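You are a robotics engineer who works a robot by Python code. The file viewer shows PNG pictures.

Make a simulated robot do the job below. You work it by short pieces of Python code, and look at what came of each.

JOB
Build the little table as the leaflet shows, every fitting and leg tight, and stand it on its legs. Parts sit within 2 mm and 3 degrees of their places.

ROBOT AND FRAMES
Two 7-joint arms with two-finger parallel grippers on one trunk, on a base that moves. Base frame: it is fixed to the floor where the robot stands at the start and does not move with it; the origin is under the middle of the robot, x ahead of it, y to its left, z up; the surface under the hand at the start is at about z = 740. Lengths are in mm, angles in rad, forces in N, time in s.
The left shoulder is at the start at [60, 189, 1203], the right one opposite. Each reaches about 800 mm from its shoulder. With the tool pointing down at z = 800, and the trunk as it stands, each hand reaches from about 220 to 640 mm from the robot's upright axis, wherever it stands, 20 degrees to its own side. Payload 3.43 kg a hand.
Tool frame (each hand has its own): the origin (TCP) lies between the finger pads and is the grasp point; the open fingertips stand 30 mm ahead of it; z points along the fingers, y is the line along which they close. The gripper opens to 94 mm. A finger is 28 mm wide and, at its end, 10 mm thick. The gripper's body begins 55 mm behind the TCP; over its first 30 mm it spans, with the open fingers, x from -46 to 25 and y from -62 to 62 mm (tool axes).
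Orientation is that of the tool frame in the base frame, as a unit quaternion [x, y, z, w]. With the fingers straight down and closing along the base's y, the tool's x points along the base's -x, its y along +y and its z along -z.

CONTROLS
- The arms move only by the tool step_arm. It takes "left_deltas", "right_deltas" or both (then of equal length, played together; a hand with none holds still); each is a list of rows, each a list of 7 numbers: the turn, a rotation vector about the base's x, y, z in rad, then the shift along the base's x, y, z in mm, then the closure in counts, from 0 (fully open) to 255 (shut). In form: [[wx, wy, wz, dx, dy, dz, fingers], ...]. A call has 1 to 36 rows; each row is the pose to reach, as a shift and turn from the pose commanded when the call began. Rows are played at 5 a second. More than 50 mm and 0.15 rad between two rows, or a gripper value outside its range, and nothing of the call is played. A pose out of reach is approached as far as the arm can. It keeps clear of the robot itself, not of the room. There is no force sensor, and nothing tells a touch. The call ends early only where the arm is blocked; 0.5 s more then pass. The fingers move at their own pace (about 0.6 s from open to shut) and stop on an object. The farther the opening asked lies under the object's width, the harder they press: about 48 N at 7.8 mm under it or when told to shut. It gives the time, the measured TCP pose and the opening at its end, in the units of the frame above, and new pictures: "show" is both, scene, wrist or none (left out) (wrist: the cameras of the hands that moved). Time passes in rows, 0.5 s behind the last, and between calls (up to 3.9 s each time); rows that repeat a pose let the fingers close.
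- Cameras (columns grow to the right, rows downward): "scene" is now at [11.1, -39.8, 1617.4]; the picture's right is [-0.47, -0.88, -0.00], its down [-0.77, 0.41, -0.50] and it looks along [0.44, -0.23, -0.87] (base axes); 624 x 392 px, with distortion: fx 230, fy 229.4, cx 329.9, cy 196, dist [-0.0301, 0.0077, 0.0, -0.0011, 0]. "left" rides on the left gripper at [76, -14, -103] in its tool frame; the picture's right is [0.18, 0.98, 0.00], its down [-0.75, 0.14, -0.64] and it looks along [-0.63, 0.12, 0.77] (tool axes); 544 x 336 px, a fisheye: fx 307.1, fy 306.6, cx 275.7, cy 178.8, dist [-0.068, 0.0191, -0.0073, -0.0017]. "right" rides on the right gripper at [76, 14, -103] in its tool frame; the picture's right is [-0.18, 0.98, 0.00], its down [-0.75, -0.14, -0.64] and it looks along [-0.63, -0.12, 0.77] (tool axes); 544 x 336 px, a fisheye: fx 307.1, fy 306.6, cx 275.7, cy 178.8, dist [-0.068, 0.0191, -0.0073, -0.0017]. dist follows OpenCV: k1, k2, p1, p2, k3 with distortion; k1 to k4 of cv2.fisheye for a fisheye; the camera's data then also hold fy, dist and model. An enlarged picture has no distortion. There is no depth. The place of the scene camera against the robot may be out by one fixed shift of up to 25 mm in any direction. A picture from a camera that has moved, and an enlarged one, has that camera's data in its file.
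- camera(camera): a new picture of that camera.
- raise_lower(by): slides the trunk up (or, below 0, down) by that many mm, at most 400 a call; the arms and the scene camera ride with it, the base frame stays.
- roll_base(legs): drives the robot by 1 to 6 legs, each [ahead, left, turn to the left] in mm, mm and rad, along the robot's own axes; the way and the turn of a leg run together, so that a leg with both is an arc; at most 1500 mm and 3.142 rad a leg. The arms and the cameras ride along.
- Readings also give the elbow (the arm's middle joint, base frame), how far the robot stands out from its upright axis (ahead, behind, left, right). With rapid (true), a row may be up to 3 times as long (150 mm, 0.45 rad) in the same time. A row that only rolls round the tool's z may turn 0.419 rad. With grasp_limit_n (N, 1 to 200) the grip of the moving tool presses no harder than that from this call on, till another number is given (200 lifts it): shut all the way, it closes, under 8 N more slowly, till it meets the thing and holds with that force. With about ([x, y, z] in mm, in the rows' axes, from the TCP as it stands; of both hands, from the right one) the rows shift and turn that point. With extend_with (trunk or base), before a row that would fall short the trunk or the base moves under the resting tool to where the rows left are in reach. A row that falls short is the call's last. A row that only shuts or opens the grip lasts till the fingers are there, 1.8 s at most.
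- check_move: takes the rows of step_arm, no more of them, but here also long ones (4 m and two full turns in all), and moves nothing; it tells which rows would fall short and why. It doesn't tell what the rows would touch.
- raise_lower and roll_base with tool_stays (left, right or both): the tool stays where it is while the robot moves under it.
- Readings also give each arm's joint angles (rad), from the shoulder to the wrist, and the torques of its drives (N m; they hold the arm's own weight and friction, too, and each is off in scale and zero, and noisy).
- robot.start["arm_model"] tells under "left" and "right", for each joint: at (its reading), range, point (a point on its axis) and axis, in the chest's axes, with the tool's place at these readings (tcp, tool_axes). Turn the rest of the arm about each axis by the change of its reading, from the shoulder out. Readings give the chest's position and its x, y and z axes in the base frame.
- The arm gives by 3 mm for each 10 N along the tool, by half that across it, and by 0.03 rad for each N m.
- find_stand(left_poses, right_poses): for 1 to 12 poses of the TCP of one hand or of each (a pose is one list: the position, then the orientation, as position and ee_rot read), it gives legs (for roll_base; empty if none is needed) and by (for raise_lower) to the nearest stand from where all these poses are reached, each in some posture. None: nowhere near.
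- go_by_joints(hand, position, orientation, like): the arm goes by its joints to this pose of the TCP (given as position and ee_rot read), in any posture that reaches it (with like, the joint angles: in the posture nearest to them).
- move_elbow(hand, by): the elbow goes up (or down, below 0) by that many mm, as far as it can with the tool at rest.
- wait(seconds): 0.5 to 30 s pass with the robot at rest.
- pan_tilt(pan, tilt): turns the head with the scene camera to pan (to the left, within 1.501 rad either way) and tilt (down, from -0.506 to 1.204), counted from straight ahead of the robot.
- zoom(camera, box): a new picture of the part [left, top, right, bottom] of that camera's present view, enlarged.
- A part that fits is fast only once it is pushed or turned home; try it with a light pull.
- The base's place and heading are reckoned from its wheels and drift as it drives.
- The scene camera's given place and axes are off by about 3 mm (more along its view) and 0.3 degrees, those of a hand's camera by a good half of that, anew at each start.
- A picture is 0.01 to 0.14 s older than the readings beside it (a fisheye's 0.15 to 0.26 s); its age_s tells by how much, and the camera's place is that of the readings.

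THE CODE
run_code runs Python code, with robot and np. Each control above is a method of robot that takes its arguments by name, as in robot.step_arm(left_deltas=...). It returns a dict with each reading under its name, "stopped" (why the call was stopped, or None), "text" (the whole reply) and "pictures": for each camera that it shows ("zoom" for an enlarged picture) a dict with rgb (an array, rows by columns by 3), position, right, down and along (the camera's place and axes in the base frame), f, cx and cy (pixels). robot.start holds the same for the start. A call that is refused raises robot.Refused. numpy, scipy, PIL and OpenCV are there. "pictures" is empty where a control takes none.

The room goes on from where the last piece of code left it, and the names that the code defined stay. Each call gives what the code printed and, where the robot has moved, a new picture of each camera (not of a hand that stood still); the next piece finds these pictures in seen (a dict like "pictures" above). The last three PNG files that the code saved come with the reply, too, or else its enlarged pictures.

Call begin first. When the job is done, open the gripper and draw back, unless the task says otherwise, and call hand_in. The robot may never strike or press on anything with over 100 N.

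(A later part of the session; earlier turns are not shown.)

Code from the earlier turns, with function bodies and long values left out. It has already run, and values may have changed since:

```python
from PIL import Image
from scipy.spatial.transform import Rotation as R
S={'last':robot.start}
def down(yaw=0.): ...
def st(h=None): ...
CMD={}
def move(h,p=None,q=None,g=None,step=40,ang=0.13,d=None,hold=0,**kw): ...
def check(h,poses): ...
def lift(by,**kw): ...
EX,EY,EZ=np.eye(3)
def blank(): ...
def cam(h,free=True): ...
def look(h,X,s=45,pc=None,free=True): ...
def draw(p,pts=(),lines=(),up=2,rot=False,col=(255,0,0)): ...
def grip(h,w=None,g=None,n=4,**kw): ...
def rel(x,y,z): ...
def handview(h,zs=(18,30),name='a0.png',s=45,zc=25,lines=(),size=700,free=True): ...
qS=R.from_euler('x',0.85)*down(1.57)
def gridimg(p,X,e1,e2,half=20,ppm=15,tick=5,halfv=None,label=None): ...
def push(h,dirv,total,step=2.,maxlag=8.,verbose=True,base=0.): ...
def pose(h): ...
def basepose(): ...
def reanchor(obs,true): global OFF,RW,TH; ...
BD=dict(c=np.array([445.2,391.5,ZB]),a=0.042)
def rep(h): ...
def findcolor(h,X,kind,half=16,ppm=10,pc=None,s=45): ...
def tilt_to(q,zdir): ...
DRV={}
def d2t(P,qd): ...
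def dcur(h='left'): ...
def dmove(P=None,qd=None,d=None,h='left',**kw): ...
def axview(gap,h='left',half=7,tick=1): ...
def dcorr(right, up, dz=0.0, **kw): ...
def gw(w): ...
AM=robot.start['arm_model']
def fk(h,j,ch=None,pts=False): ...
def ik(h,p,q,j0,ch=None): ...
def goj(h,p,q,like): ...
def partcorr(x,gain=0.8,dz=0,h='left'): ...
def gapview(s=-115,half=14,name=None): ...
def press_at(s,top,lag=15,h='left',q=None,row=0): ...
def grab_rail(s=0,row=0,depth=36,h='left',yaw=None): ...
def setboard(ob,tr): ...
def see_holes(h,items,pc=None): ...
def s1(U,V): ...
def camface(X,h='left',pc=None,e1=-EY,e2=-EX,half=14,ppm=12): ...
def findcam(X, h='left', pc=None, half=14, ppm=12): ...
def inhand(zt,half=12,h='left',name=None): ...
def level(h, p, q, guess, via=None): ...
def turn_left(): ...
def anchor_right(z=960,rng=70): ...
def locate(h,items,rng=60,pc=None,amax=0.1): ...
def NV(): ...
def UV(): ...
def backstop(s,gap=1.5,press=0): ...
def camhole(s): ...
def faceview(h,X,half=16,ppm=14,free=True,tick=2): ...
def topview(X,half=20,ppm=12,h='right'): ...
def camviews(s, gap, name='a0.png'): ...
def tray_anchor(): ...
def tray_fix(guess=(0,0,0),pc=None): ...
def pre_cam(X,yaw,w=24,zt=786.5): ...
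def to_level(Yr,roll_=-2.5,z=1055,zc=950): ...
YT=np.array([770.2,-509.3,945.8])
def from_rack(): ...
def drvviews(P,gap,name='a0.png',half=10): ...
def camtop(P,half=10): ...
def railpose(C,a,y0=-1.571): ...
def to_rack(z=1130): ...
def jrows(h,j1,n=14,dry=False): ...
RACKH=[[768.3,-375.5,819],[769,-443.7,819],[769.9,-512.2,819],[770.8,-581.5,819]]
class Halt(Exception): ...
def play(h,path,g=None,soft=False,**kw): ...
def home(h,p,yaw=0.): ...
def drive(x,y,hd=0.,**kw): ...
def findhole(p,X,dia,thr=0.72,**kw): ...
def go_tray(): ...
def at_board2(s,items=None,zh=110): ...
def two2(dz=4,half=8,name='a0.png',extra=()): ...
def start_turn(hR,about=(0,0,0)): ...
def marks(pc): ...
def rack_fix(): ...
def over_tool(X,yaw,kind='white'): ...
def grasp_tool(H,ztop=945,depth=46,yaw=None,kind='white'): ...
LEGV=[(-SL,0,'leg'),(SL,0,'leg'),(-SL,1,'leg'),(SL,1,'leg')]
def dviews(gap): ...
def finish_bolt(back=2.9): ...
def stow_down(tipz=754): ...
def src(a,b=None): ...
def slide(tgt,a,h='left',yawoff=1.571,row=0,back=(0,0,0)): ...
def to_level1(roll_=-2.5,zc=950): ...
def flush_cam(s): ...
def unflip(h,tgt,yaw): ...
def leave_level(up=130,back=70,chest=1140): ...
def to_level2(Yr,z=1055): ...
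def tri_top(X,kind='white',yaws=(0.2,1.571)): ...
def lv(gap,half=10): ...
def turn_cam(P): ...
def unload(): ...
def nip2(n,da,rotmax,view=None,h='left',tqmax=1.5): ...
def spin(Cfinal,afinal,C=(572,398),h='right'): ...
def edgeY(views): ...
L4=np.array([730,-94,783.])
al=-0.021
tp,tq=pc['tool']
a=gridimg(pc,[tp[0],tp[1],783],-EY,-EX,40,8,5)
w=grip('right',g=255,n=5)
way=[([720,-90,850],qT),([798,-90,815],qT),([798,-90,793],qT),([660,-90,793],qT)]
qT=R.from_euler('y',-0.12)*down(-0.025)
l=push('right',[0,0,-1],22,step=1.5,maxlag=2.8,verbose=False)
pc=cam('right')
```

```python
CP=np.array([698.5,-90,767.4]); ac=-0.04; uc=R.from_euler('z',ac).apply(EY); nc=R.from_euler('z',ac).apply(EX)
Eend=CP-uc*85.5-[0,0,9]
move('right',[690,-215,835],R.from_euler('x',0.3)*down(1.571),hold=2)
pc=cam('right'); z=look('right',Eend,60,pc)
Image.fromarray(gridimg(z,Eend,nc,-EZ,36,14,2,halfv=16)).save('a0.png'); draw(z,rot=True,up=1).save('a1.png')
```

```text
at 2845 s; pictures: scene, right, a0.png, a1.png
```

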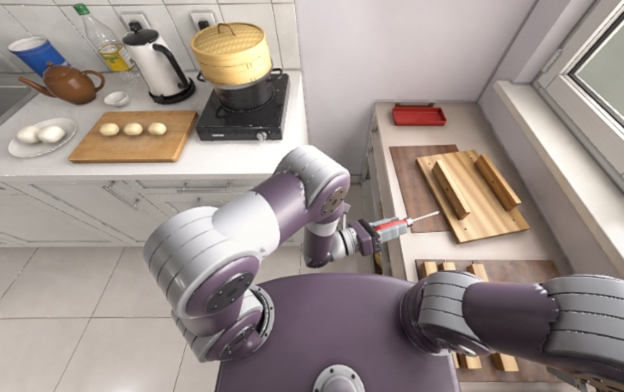

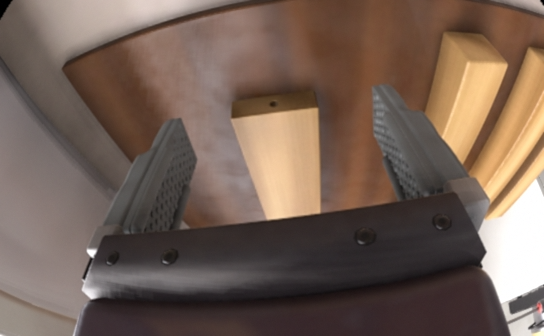

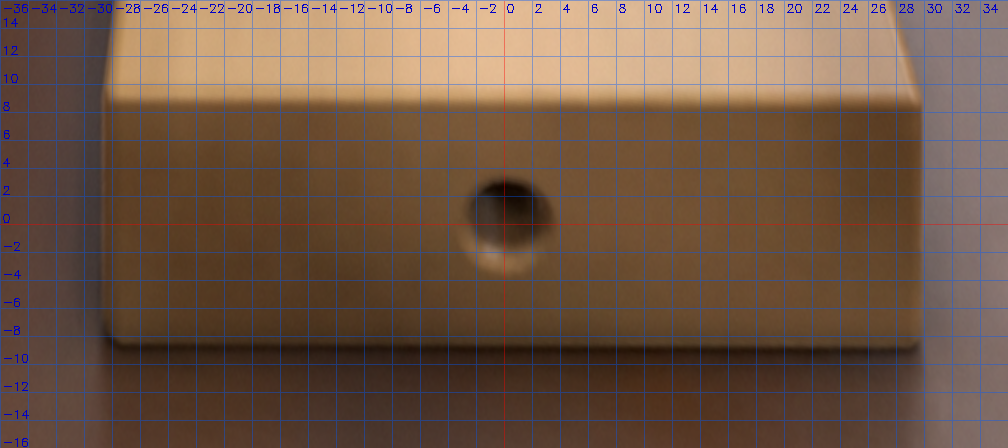

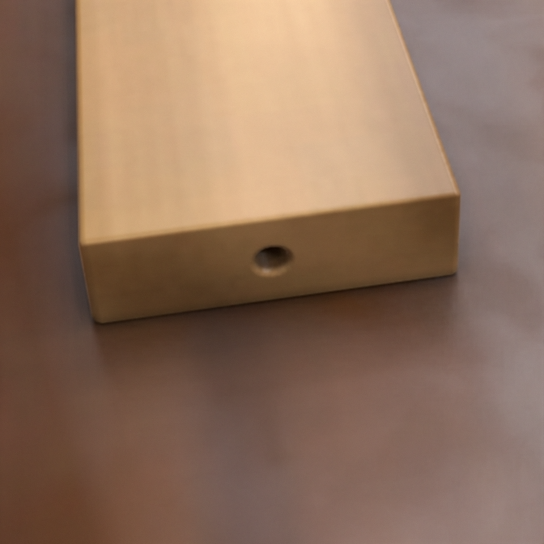

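```python
move('right',[640,-200,940],down(0.6))
leave_level(up=20,back=0,chest=1240)
to_rack(1130)
move('left',[690,-430,1105],down(1.571),hold=2)
pc=cam('left'); print(marks(pc)); rep('left')
Image.fromarray(gridimg(pc,[770,-425,819],-EY,-EX,150,3.5,10,halfv=70)).save('a0.png')
```

```text
refused it found no way there; nothing moved
every row is in reach [[-13.0, 58.0, 961.0], [-18.0, 38.0, 925.0], [-26.0, 13.0, 894.0], [-38.0, -17.0, 868.0], [-51.0, -51.0, 850.0]]
[-0.454, 0.469, 0.815, 2.108, -0.005, -0.517, -1.428]
Traceback (most recent call last):
  File "code302", line 2, in <module>
    leave_level(up=20,back=0,chest=1240)
    ~~~~~~~~~~~^^^^^^^^^^^^^^^^^^^^^^^^^
  File "code265", line 16, in leave_level
    print('refused',ex); unflip('left',rel(400,200,980),hd)
                         ~~~~~~^^^^^^^^^^^^^^^^^^^^^^^^^^^^
  File "code265", line 5, in unflip
    p,q=fk(h,j1); p=p+[0,0,45]; j2,e=ik(h,p,q,j1); goj(h,p,q,j2)
                                                   ~~~^^^^^^^^^^
  File "code112", line 14, in goj
    r=upd(robot.go_by_joints(hand=h,position=[*map(float,B(np.array(p,float)-OFF))],orientation=[*map(float,(RW*q).as_quat())],like=[*map(float,like)]))
          ~~~~~~~~~~~~~~~~~~^^^^^^^^^^^^^^^^^^^^^^^^^^^^^^^^^^^^^^^^^^^^^^^^^^^^^^^^^^^^^^^^^^^^^^^^^^^^^^^^^^^^^^^^^^^^^^^^^^^^^^^^^^^^^^^^^^^^^^^^^^^
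Refused: it found no way there; nothing moved
at 2861 s; pictures: scene, right, left
```

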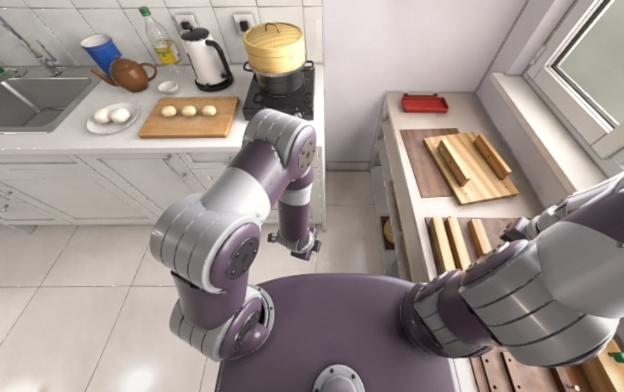

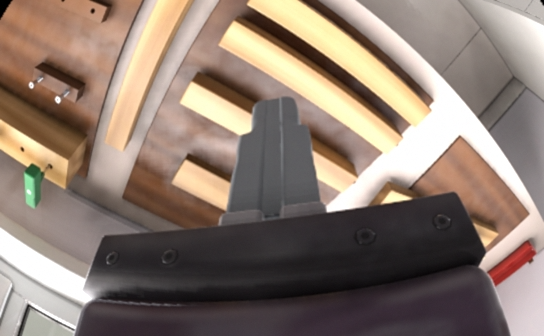

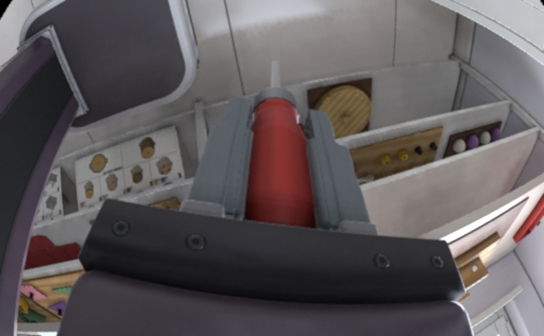

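```python
import inspect
st()
print(AM['left']['range'])
print(basepose(), S['last']['left_elbow'] if 'left_elbow' in S['last'] else [k for k in S['last']])
r=robot.camera(camera='scene'); Image.fromarray(r['pictures']['scene']['rgb']).resize((1248,784)).save('s.png')
r=robot.camera(camera='left'); Image.fromarray(r['pictures']['left']['rgb']).save('l.png')
print(CMD['left'][0], DRV['tip'])
```

```text
left p [-60.2 -68.7 841.2] x [-0.947, 0.319, -0.037] z [0.117, 0.234, -0.965] grip 26.7 j [-0.454, 0.469, 0.815, 2.108, -0.005, -0.517, -1.428]
right p [ 438.7 -159.9 1019.3] x [-0.72, -0.694, 0.004] z [-0.003, -0.002, -1.0] grip 0.0 j [1.033, -0.061, 0.586, 2.063, -0.002, 0.557, -0.227]
base [16.101, -355.39, 1.566] chest z 1158.6 out [341.0, 252.0, 275.0, 477.0] t 2861.0 stopped None
[[-2.25147, 2.25147], [-0.31416, 2.70526], [-0.45379, 1.65806], [0.03491, 2.56563], [-2.86234, 2.86234], [-2.00713, 0.95993], [-3.00197, 3.00197]]
[  16.1  -355.39    1.57] [-115.4, -4.8, 1312.8]
[-59.3  -69.01 843.49] [  2.   -0.4 142.5]
at 2861 s; pictures: s.png, l.png
```

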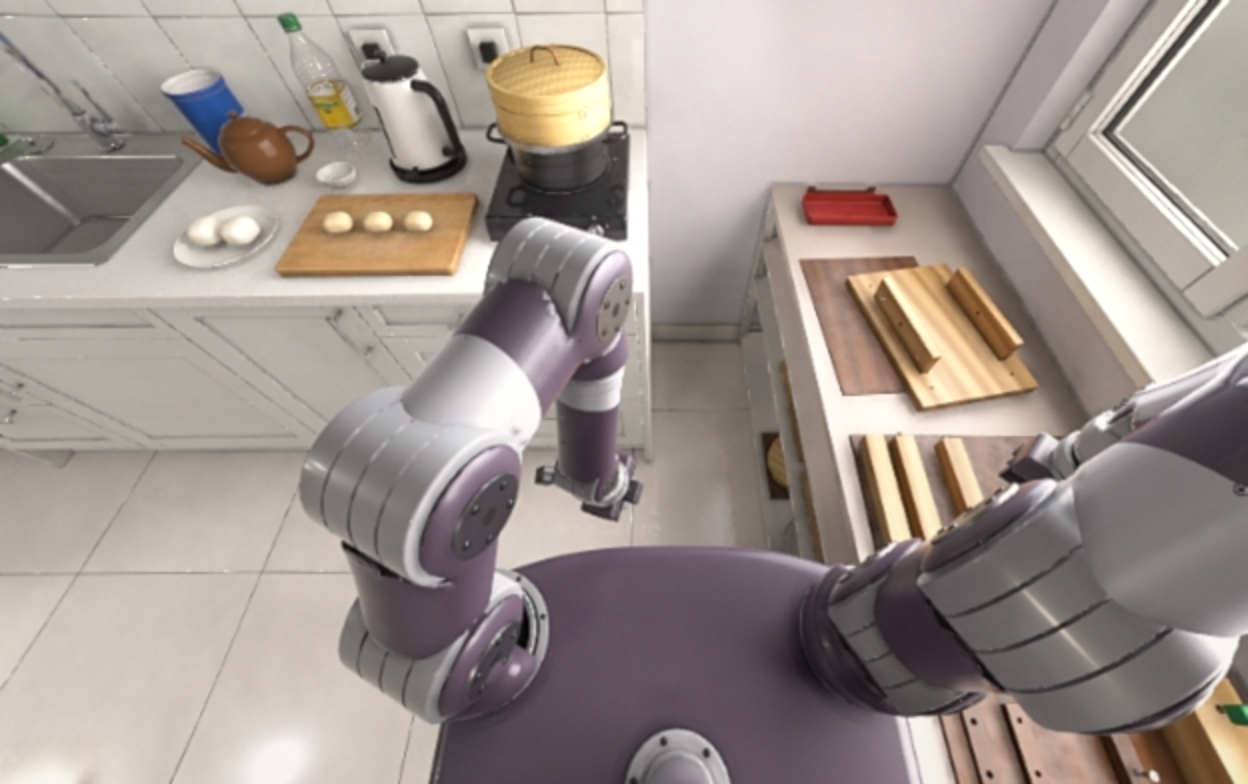

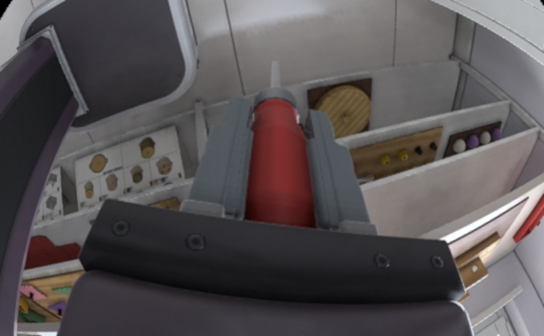

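```python
for j in ([0.3,0.0,0.76,1.85,0,-0.4,-0.3],[0.56,-0.09,0.76,1.79,0,-0.36,0],[0.2,0.1,0.7,1.9,0,-0.4,-0.5]):
    p,q,P=fk('left',j,pts=True); print(p.round(0),(p+q.apply([0,0,143])).round(0),q.apply([0,0,1]).round(2),'elbow',P[3].round(0))
print(jrows('left',[0.3,0.0,0.76,1.85,0,-0.4,-0.3],dry=True))
```

```text
[-310.  149. 1071.] [-344.  259.  985.] [-0.23  0.77 -0.6 ] elbow [-214. -168. 1409.]
[-431.  116. 1128.] [-496.  220. 1056.] [-0.46  0.73 -0.51] elbow [-233. -202. 1420.]
[-263.  148. 1036.] [-284.  253.  941.] [-0.15  0.73 -0.67] elbow [-204. -146. 1403.]
every row is in reach [[-64.0, -46.0, 853.0], [-93.0, 22.0, 889.0], [-142.0, 80.0, 934.0], [-206.0, 123.0, 988.0], [-282.0, 146.0, 1049.0]]
False
at 2861 s; pictures: scene
```

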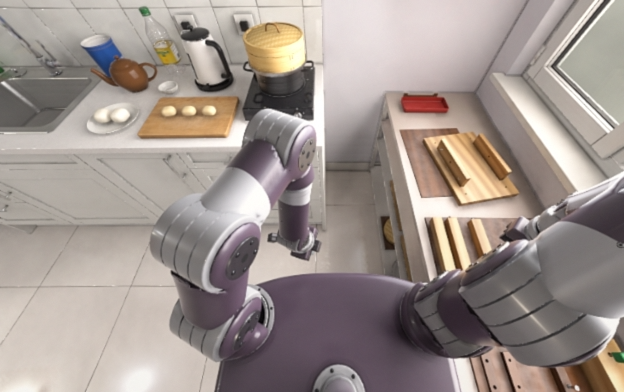

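```python
lift(1240-S['last']['chest position'][2])
ok=jrows('left',[0.3,0.0,0.76,1.85,0,-0.36,-0.3]); st()
if ok:
    j=np.array(S['last']['left_joint angles']); j1=j.copy(); j1[5]=0.4; j1[4]=0
    p,q=fk('left',j1); print(p,CMD['left'][0]); p=p+[0,0,40]; j2,e=ik('left',p,q,j1); print(j2,e)
    try: goj('left',p,q,j2)
    except robot.Refused as ex: print('refused',ex)
    st()
```

```text
every row is in reach [[-63.0, -46.0, 933.0], [-92.0, 20.0, 968.0], [-141.0, 77.0, 1012.0], [-205.0, 119.0, 1064.0], [-280.0, 142.0, 1123.0]]
[0.302, 0.154, 0.506, 2.018, 0.0, -0.426, -0.298]
left p [-308.4  145.  1145.4] x [-0.103, -0.662, -0.742] z [-0.23, 0.742, -0.63] grip 26.7 j [0.302, 0.154, 0.506, 2.018, 0.0, -0.426, -0.298]
right p [ 437.6 -159.6 1101.3] x [-0.72, -0.694, 0.004] z [-0.002, -0.004, -1.0] grip 0.0 j [1.033, -0.061, 0.583, 2.065, -0.003, 0.557, -0.227]
base [16.101, -355.39, 1.566] chest z 1239.5 out [534.0, 252.0, 362.0, 477.0] t 2868.8 stopped None
[-266.97    2.95 1069.43] [-306.16  144.16 1144.31]
[ 0.3   0.08  0.44  2.03  0.    0.53 -0.3 ] 0.0009664114140866241
left p [-266.5    3.5 1108.9] x [-0.001, -0.998, -0.057] z [-0.021, 0.057, -0.998] grip 26.7 j [0.305, 0.117, 0.354, 2.075, -0.003, 0.532, -0.302]
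right p [ 437.6 -159.7 1101.5] x [-0.72, -0.694, 0.004] z [-0.002, -0.004, -1.0] grip 0.0 j [1.033, -0.068, 0.576, 2.065, -0.002, 0.571, -0.229]
base [16.101, -355.39, 1.566] chest z 1236.1 out [403.0, 252.0, 330.0, 477.0] t 2870.4 stopped None
at 2870 s; pictures: scene, right, left
```

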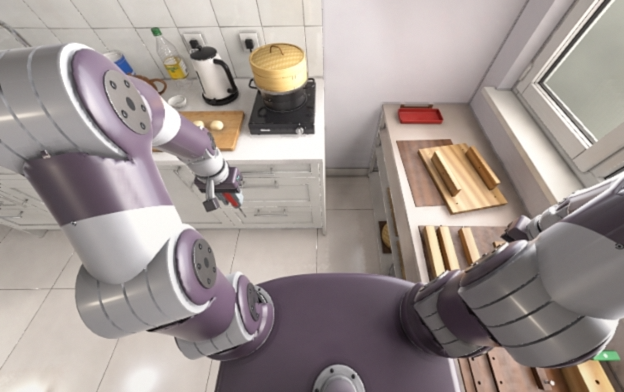

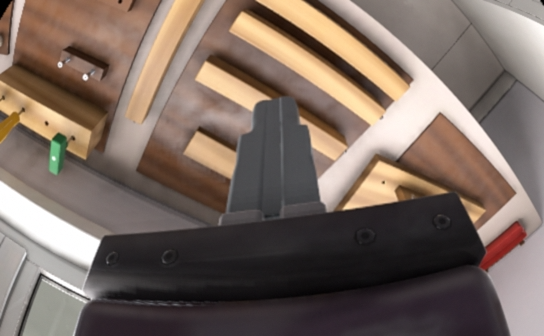

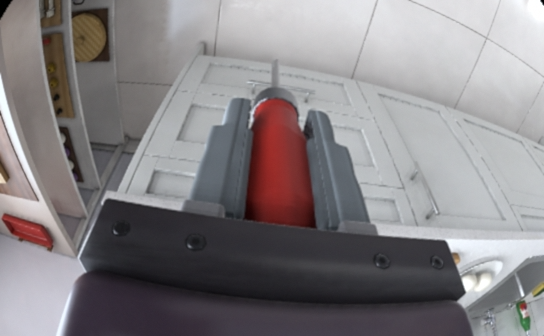

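```python
hd=basepose()[2]
move('left',rel(400,200,1100),down(hd))
drive(20,-360,0)
to_rack(1130)
move('left',[690,-430,1105],down(1.571),hold=2); st()
pc=cam('left')
X=np.array([769,-410,819.]); z=look('left',X,90)
im=gridimg(z,X,-EY,EX,70,6,10,halfv=50,label='right=-Y, down=+X'); Image.fromarray(im).save('g.png')
```

```text
left p [ 685.8 -429.2 1106.9] x [-0.001, -1.0, -0.001] z [-0.002, 0.001, -1.0] grip 26.7 j [1.604, 0.386, 0.291, 1.705, -0.002, 0.757, 1.545]
right p [-324.3 -576.7 1102.2] x [0.723, 0.691, 0.002] z [0.0, 0.003, -1.0] grip 0.0 j [1.033, -0.068, 0.578, 2.065, -0.003, 0.569, -0.227]
base [101.039, -378.654, -1.575] chest z 1235.8 out [262.0, 245.0, 635.0, 475.0] t 2890.9 stopped None
at 2891 s; pictures: scene, right, left, g.png
```

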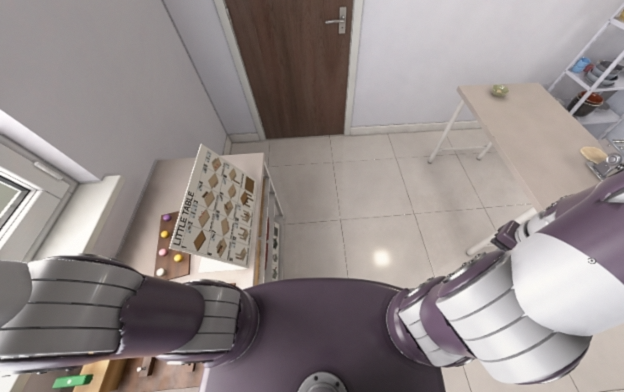

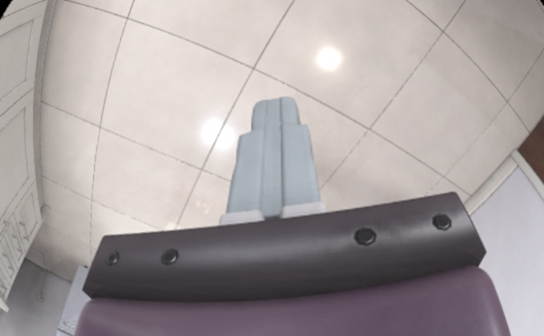

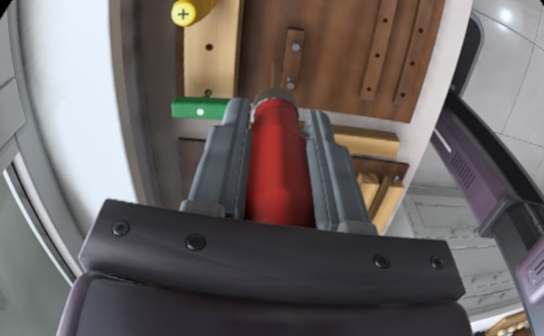

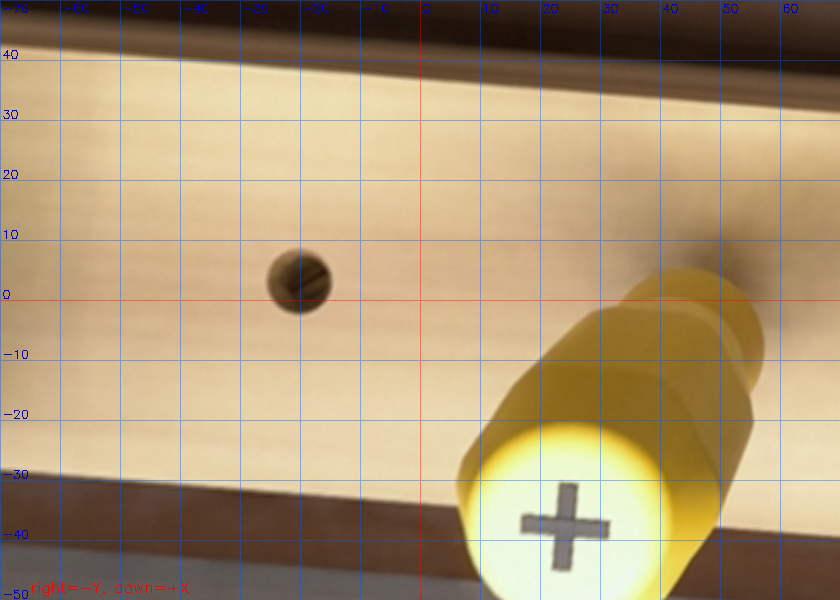

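```python
X=np.array([765,-355,819.]); z=look('left',X,90)
im=gridimg(z,X,-EY,EX,60,7,10,halfv=45,label='right=-Y, down=+X'); Image.fromarray(im).save('g.png')
```

```text
at 2891 s; pictures: g.png
```

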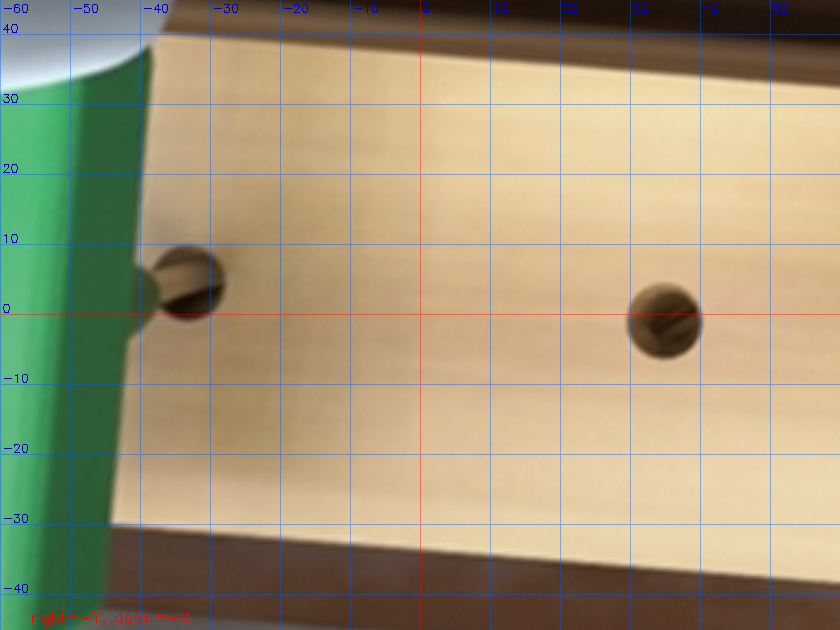

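```python
reanchor([[760.5,-321.8],[766,-390]],[RACKH[0],RACKH[1]]); st('left'); print(RACKH, dcur())
qd=tilt_to(dcur()[1],[0,0,-1])
print(check('left',[d2t(np.array([*RACKH[1][:2],965.]),qd),d2t(np.array([*RACKH[1][:2],833.]),qd),d2t(np.array([*RACKH[1][:2],754.]),qd)]))
print(qd.as_matrix().round(3))
```

```text
reanchor: angle -0.0702 shift [  5.4 -53.7] res 0.11 base [ 106.47 -385.84   -1.65]
left p [ 686.3 -477.3 1106.9] x [-0.071, -0.997, -0.001] z [-0.002, 0.001, -1.0] grip 26.7 j [1.604, 0.386, 0.291, 1.705, -0.002, 0.757, 1.545]
[[768.3, -375.5, 819], [769, -443.7, 819], [769.9, -512.2, 819], [770.8, -581.5, 819]] (array([ 690.64, -480.4 ,  962.5 ]), Rotation.from_matrix(array([[-0.07, -1.  ,  0.  ],
                            [-1.  ,  0.07, -0.01],
                            [ 0.01, -0.  , -1.  ]])))
every row is in reach
[[-0.07 -1.   -0.  ]
 [-1.    0.07  0.  ]
 [-0.    0.   -1.  ]]
at 2891 s; pictures: scene
```

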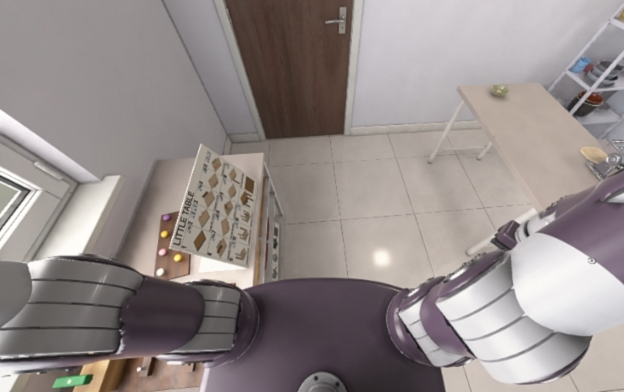

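```python
qd=R.from_euler('z',0.07)*qd
dmove([RACKH[1][0],RACKH[1][1],965],qd); dmove([RACKH[1][0],RACKH[1][1],870],step=25); dmove([RACKH[1][0],RACKH[1][1],833],step=12,hold=2); rep('left')
p,q=pose('left'); gap=(p+q.apply(DRV['tip']))[2]-819; print(gap)
Image.fromarray(np.hstack([axview(gap,half=12,tick=2),axview(0,half=12,tick=2)])).save('g.png')
```

```text
p [ 763.8 -442.8  977. ] err [-5.1 -0.3  1.5] rot(tool) [ 2. -6.  4.] j7 1.55 tq7 -0.08 w 26.7
15.486342367069597
at 2895 s; pictures: scene, left, g.png
```

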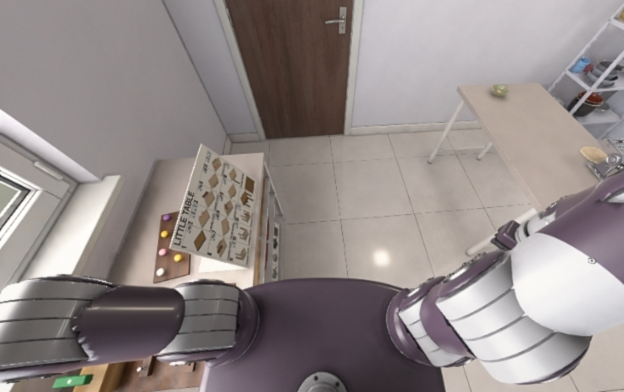

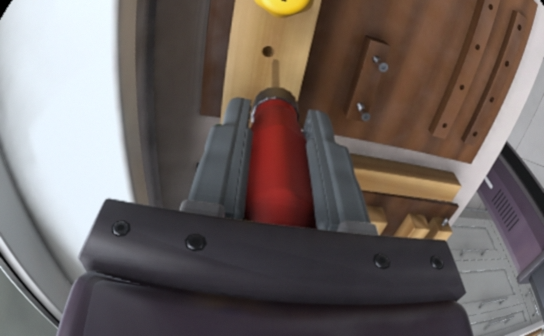

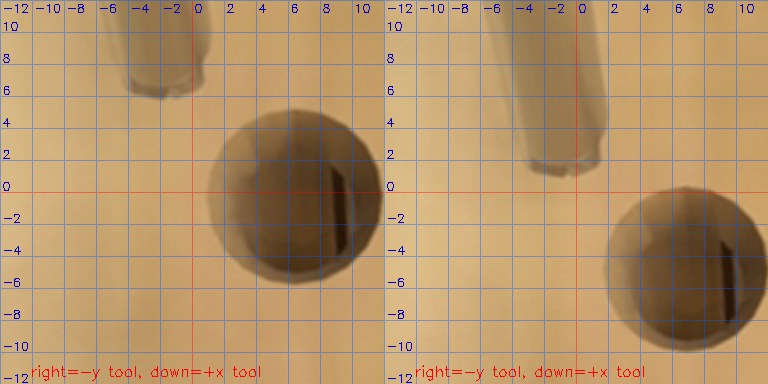

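```python
dcorr(7.0,-1.5,6); rep('left')
p,q=pose('left'); gap=(p+q.apply(DRV['tip']))[2]-819; print(gap)
Image.fromarray(np.hstack([axview(gap,half=12,tick=2),axview(0,half=12,tick=2)])).save('g.png')
```

```text
p [ 770.9 -443.   970.9] err [-5.   0.9  1.4] rot(tool) [ 2. -6.  4.] j7 1.552 tq7 -0.03 w 26.7
9.386342367069574
at 2896 s; pictures: scene, left, g.png
```

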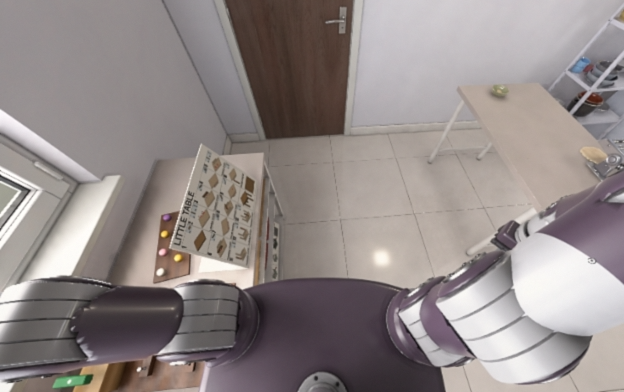

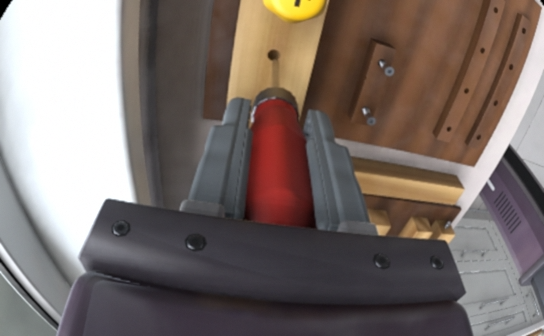

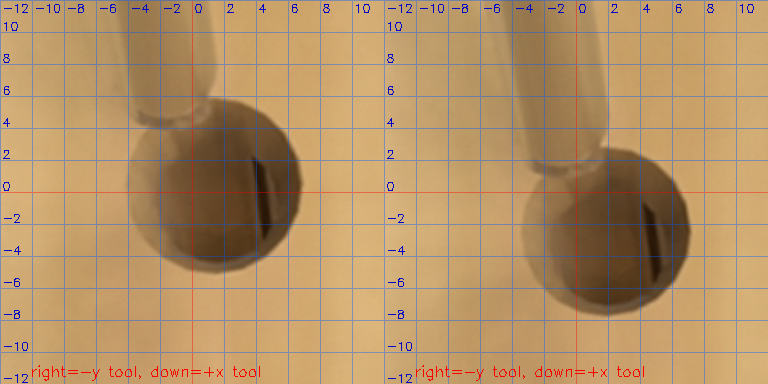

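```python
dcorr(1.8,-0.8,0); rep('left')
stow_down(); st('left')
```

```text
p [ 772.5 -444.8  971.9] err [-5.2 -0.1  2.4] rot(tool) [ 2. -6.  4.] j7 1.553 tq7 -0.03 w 26.7
[2.9 2.8 1.3 4.9]
Traceback (most recent call last):
  File "code313", line 2, in <module>
    stow_down(); st('left')
    ~~~~~~~~~^^
  File "code238", line 3, in stow_down
    if l[-1]>3.2: raise Halt('no entry')
                  ^^^^^^^^^^^^^^^^^^^^^^
Halt: no entry
at 2899 s; pictures: scene, left
```

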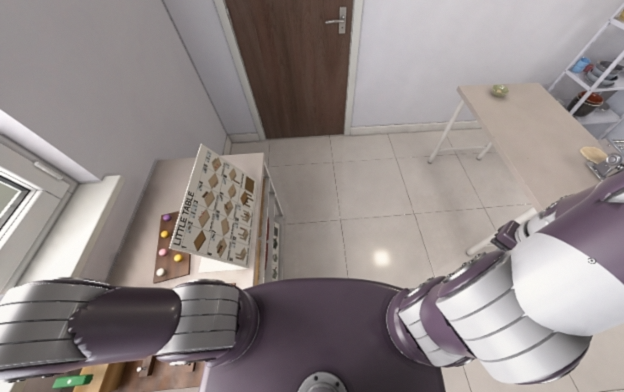

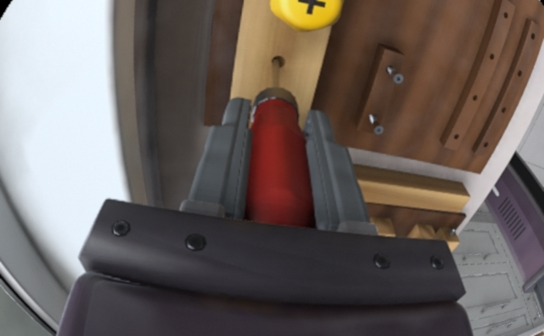

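```python
rep('left'); p,q=pose('left'); gap=(p+q.apply(DRV['tip']))[2]-819; print(gap)
Image.fromarray(np.hstack([axview(gap,half=12,tick=2),axview(0,half=12,tick=2)])).save('g.png')
```

```text
p [ 773.1 -443.6  954.4] err [-4.6  1.1  4.9] rot(tool) [-1. -6.  4.] j7 1.55 tq7 0.01 w 26.7
-7.113923731560135
at 2899 s; pictures: g.png
```

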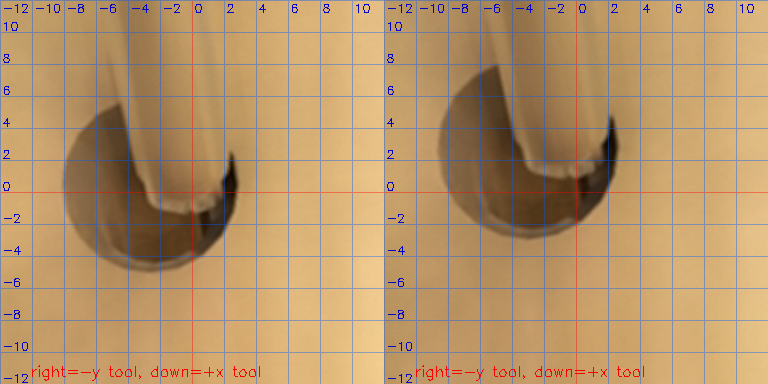

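```python
dcorr(-1.2,-0.8,0); rep('left')
l=push('left',[0,0,-1],40,step=5,maxlag=6,verbose=True); print(dcur()[0])
```

```text
p [ 772.3 -445.7  953.8] err [-4.2 -0.1  4.3] rot(tool) [  4. -10.   4.] j7 1.557 tq7 -0.04 w 26.7
cmd [ 776.5 -445.5  944.5] lag 1.1 err [-5.4 -0.7  1.1] rot [ 7. -0. -2.] tq [-0.5, -14.11, -11.37, -3.65] 26.7
cmd [ 776.5 -445.5  939.5] lag 2.8 err [-5.5  0.4  2.8] rot [ 7.  2. -2.] tq [-0.62, -13.54, -11.76, -4.04] 26.7
cmd [ 776.5 -445.5  934.5] lag 1.8 err [-5.5 -0.1  1.8] rot [ 7.  2. -2.] tq [0.04, -13.26, -11.85, -3.76] 26.7
cmd [ 776.5 -445.5  929.5] lag 3.4 err [-5.1  1.1  3.4] rot [ 7.  2. -2.] tq [-0.49, -13.59, -11.54, -3.8] 26.7
cmd [ 776.5 -445.5  924.5] lag 3.0 err [-4.3  1.2  3. ] rot [ 7.  2. -2.] tq [-0.23, -13.03, -11.69, -4.07] 26.7
cmd [ 776.5 -445.5  919.5] lag 2.1 err [-6.1 -0.1  2.1] rot [ 6. -2. -2.] tq [-0.07, -13.39, -11.43, -3.77] 26.7
cmd [ 776.5 -445.5  914.5] lag 2.9 err [-3.8  1.7  2.9] rot [ 7. -0. -2.] tq [-0.23, -13.71, -11.41, -3.93] 26.8
cmd [ 776.5 -445.5  909.5] lag 2.7 err [-5.7  0.1  2.7] rot [ 6. -2. -2.] tq [-0.33, -13.7, -11.02, -3.23] 27.0
[ 776.6 -446.8  767. ]
at 2904 s; pictures: scene, left
```

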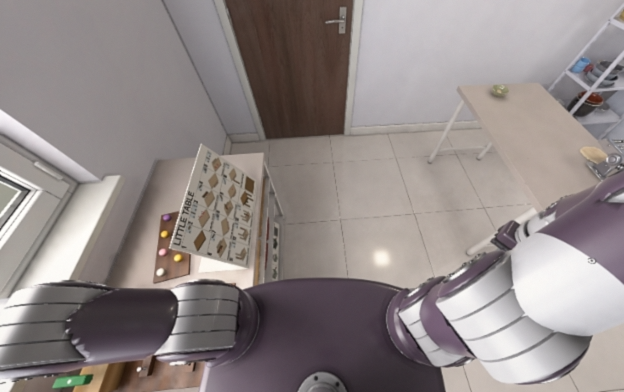

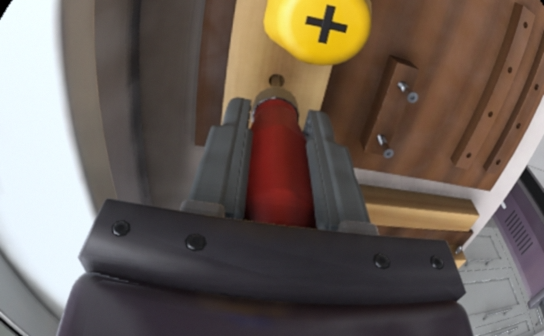

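```python
p,q=pose('left'); gap=(p+q.apply(DRV['tip']))[2]-819; print(gap)
Image.fromarray(np.hstack([axview(gap,half=12,tick=2),axview(gap,half=30,tick=5)[:384,:384] if False else axview(gap,half=12,tick=2)])).save('g.png')
```

```text
-49.3136516929718
at 2904 s; pictures: g.png
```

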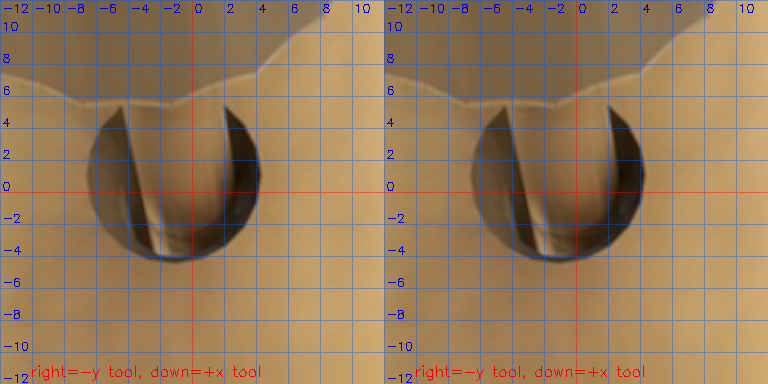

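```python
l=push('left',[0,0,-1],21,step=3,maxlag=5.2,verbose=True); p,q=pose('left'); print(p+q.apply(DRV['tip']))
```

```text
cmd [ 776.5 -445.5  906.5] lag 2.2 err [-5.2  0.6  2.2] rot [ 7.  2. -2.] tq [0.1, -13.61, -11.4, -3.92] 27.0
cmd [ 776.5 -445.5  903.5] lag 2.3 err [-4.3  1.1  2.3] rot [ 7.  2. -2.] tq [-0.99, -14.69, -11.89, -3.86] 27.0
cmd [ 776.5 -445.5  900.5] lag 4.3 err [-4.   0.3  4.3] rot [ 7.  2. -2.] tq [-0.42, -14.19, -11.55, -4.1] 27.0
cmd [ 776.5 -445.5  897.5] lag 0.2 err [-5.3  0.3  0.2] rot [ 6. -2. -2.] tq [-0.59, -13.28, -11.53, -3.6] 27.0
cmd [ 776.5 -445.5  894.5] lag 2.0 err [-3.5  0.3  2. ] rot [ 7. -0. -2.] tq [-0.2, -13.04, -11.3, -3.15] 27.0
cmd [ 776.5 -445.5  891.5] lag 5.0 err [-3.6  0.3  5. ] rot [ 6.  1. -2.] tq [-0.58, -11.66, -10.0, -3.46] 27.0
cmd [ 776.5 -445.5  888.5] lag 7.9 err [-4.1  0.5  7.9] rot [ 7. -5. -4.] tq [-0.12, -9.74, -7.2, -2.29] 26.5
[ 773.19 -445.26  753.89]
at 2908 s; pictures: scene, left
```

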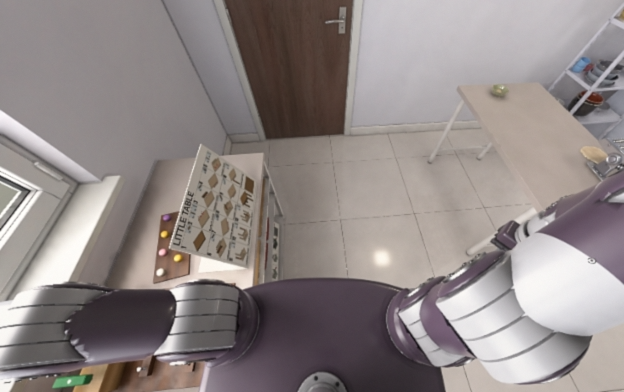

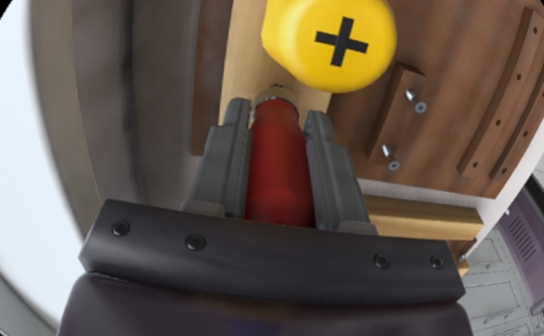

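```python
move('left',d=[0,0,5.5]); grip('left',48,n=5); move('left',d=[0,0,105],step=15); st('left')
r=robot.camera(camera='left')
```

```text
left p [ 772.7 -445.7 1003.3] x [-0.002, -1.0, -0.014] z [-0.001, 0.014, -1.0] grip 48.2 j [1.674, 0.833, 0.272, 1.288, -0.021, 0.747, 1.555]
at 2911 s; pictures: scene, left
```

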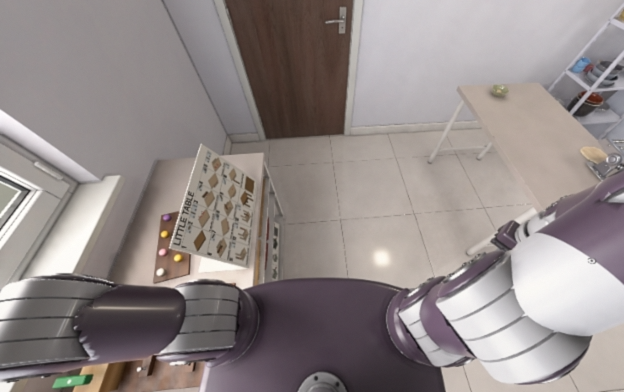

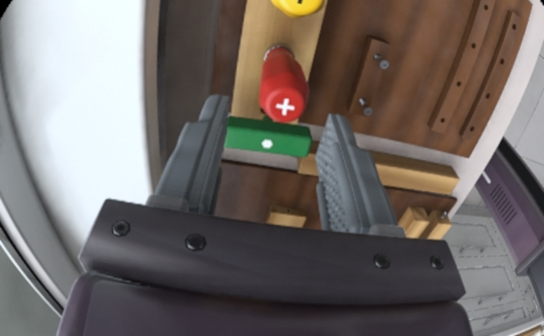

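```python
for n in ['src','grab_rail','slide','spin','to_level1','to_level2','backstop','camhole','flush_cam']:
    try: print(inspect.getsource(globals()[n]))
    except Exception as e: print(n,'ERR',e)
import linecache
ks=sorted([k for k in linecache.cache if str(k).startswith('code')],key=lambda k:int(k[4:]))
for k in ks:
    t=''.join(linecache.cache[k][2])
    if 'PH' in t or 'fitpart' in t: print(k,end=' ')
print(LEGV,qS.as_matrix().round(2),BD)
```

```text
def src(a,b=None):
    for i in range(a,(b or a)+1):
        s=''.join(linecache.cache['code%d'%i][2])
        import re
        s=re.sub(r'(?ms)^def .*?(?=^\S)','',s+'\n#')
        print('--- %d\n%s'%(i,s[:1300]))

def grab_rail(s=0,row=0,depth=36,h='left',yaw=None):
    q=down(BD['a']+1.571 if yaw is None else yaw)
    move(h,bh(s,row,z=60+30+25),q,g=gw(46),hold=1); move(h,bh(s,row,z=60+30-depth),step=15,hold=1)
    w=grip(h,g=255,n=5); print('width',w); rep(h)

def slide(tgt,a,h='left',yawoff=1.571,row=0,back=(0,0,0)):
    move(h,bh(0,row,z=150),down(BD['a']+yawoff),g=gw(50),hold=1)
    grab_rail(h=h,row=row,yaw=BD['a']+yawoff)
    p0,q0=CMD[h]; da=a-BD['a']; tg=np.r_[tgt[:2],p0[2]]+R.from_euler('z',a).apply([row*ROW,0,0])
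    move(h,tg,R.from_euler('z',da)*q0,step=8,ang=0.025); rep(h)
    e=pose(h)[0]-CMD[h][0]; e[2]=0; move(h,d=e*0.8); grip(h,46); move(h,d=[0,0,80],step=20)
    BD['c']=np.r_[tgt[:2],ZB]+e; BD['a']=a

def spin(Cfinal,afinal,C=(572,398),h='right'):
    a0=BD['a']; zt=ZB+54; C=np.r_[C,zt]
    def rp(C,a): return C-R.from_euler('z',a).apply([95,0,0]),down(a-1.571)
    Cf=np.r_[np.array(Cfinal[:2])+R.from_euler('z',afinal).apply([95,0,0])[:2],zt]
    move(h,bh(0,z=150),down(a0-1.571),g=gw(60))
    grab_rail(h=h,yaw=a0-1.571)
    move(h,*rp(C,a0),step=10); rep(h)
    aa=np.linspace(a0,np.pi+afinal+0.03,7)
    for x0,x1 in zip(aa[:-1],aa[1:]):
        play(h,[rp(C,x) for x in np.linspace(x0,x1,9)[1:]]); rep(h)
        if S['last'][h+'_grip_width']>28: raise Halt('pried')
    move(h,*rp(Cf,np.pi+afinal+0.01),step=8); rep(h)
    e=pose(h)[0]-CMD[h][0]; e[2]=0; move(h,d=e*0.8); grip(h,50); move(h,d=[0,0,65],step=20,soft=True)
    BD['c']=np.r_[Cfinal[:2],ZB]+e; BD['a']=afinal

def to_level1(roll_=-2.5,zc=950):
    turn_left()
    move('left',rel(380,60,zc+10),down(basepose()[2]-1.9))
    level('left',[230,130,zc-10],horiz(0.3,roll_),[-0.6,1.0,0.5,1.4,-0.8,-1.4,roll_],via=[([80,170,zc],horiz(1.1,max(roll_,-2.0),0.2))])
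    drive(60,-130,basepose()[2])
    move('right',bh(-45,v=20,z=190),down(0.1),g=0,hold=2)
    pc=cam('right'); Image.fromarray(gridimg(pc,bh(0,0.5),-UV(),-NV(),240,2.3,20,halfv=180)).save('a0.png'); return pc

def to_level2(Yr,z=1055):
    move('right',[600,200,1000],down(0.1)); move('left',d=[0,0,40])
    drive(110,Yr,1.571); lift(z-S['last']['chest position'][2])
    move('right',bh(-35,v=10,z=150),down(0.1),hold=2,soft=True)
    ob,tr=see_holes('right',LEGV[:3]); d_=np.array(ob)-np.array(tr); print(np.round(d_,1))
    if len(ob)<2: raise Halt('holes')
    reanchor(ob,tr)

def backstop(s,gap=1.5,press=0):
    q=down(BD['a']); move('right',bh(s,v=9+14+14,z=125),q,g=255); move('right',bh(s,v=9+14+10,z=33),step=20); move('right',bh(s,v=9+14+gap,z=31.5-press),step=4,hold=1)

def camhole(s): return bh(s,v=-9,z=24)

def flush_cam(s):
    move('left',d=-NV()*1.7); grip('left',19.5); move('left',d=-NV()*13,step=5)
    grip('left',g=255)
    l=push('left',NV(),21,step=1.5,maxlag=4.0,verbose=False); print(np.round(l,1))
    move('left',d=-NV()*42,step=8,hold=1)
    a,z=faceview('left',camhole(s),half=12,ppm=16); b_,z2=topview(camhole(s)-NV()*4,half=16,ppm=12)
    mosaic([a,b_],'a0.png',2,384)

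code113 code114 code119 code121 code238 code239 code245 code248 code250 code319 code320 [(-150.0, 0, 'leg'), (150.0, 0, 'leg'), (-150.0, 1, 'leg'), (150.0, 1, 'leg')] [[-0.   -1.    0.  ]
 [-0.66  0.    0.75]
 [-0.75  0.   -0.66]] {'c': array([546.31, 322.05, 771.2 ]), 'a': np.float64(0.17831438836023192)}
at 2911 s; pictures: none, as the robot has not moved
```

```python
move('left',[750,-443,1060],down(1.0),g=0); move('left',[735,-445,1085],down(0),hold=2)
pc=cam('left')
print('red',findcolor('left',np.array([769,-443.7,945.]),'white',pc=pc),'yellow',findcolor('left',YT,'cross',pc=pc))
z=look('left',[700,-450,830],200,pc); Image.fromarray(z['rgb']).save('a0.png')
z=look('left',[653,-418,790],60,pc); Image.fromarray(z['rgb']).save('a1.png')
r=robot.zoom(camera='scene',box=[150,135,280,285]); Image.fromarray(r['pictures']['zoom']['rgb']).save('a2.png')
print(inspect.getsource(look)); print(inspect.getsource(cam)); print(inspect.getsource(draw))
```

```text
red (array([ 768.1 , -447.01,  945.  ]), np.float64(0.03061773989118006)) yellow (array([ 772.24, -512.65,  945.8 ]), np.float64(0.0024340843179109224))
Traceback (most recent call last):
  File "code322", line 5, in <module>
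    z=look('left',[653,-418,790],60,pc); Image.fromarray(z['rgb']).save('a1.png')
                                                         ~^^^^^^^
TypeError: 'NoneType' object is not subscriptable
at 2915 s; pictures: scene, left, a0.png
```

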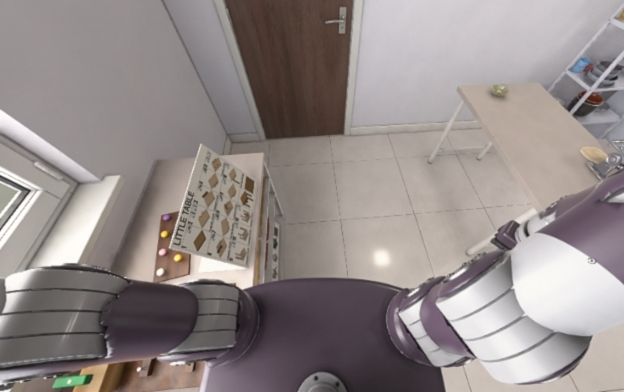

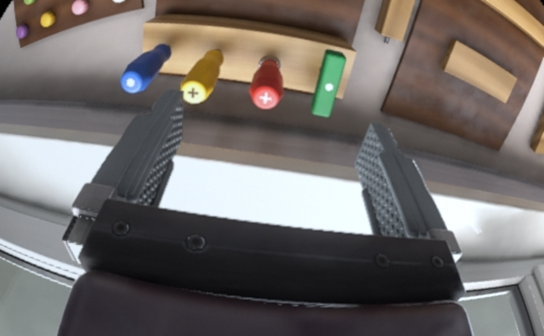

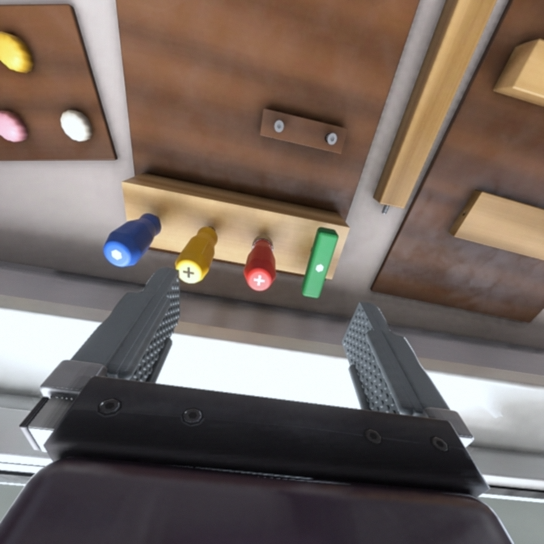

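```python
move('left',[660,-418,1000],down(0)); move('left',[665,-418,900],hold=2)
pc=cam('left'); z=look('left',[653,-418,790],90,pc); Image.fromarray(z['rgb']).save('a1.png')
r=robot.zoom(camera='scene',box=[150,135,280,285]); Image.fromarray(r['pictures']['zoom']['rgb']).save('a2.png')
```

```text
at 2918 s; pictures: scene, left, a1.png, a2.png
```

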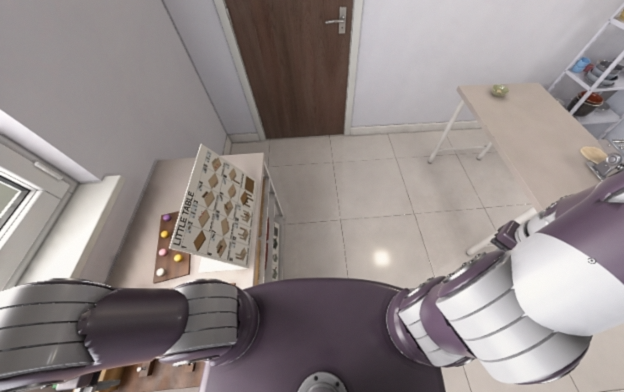

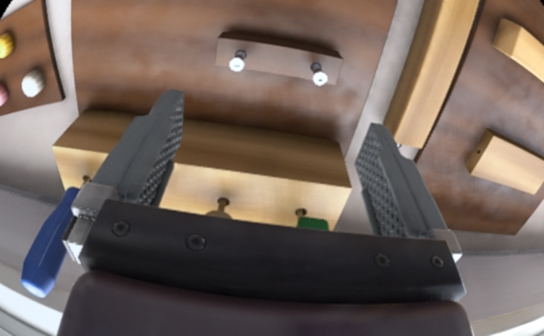

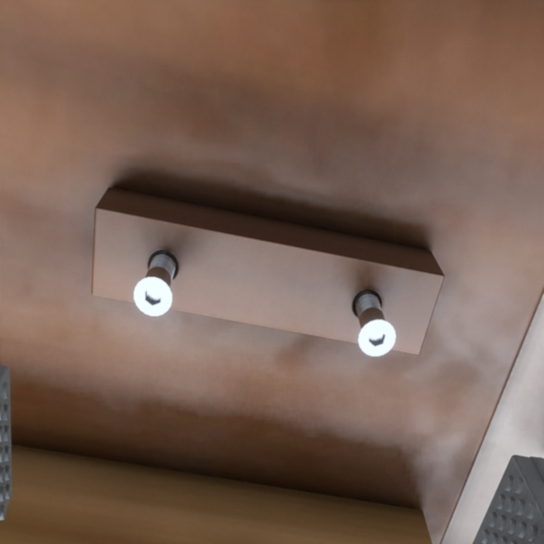

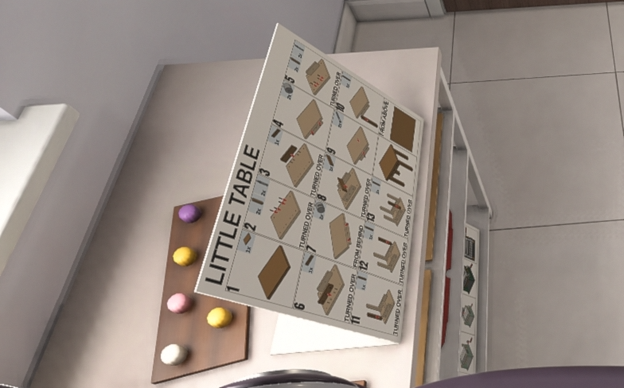

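```python
move('left',[640,-418,1000]); move('left',[620,-420,1090])
ims=[]
for box in ([205,170,245,210],[200,195,240,235],[222,165,262,205],[215,205,255,255]):
    r=robot.zoom(camera='scene',box=box); im=Image.fromarray(r['pictures']['zoom']['rgb']).rotate(-80,expand=True,resample=Image.BICUBIC); ims.append(im.resize((640,640),Image.LANCZOS))
W_=Image.new('RGB',(1280,1280))
for i,im in enumerate(ims): W_.paste(im,((i%2)*640,(i//2)*640))
W_.save('a0.png')
```

```text
at 2920 s; pictures: scene, left, a0.png
```

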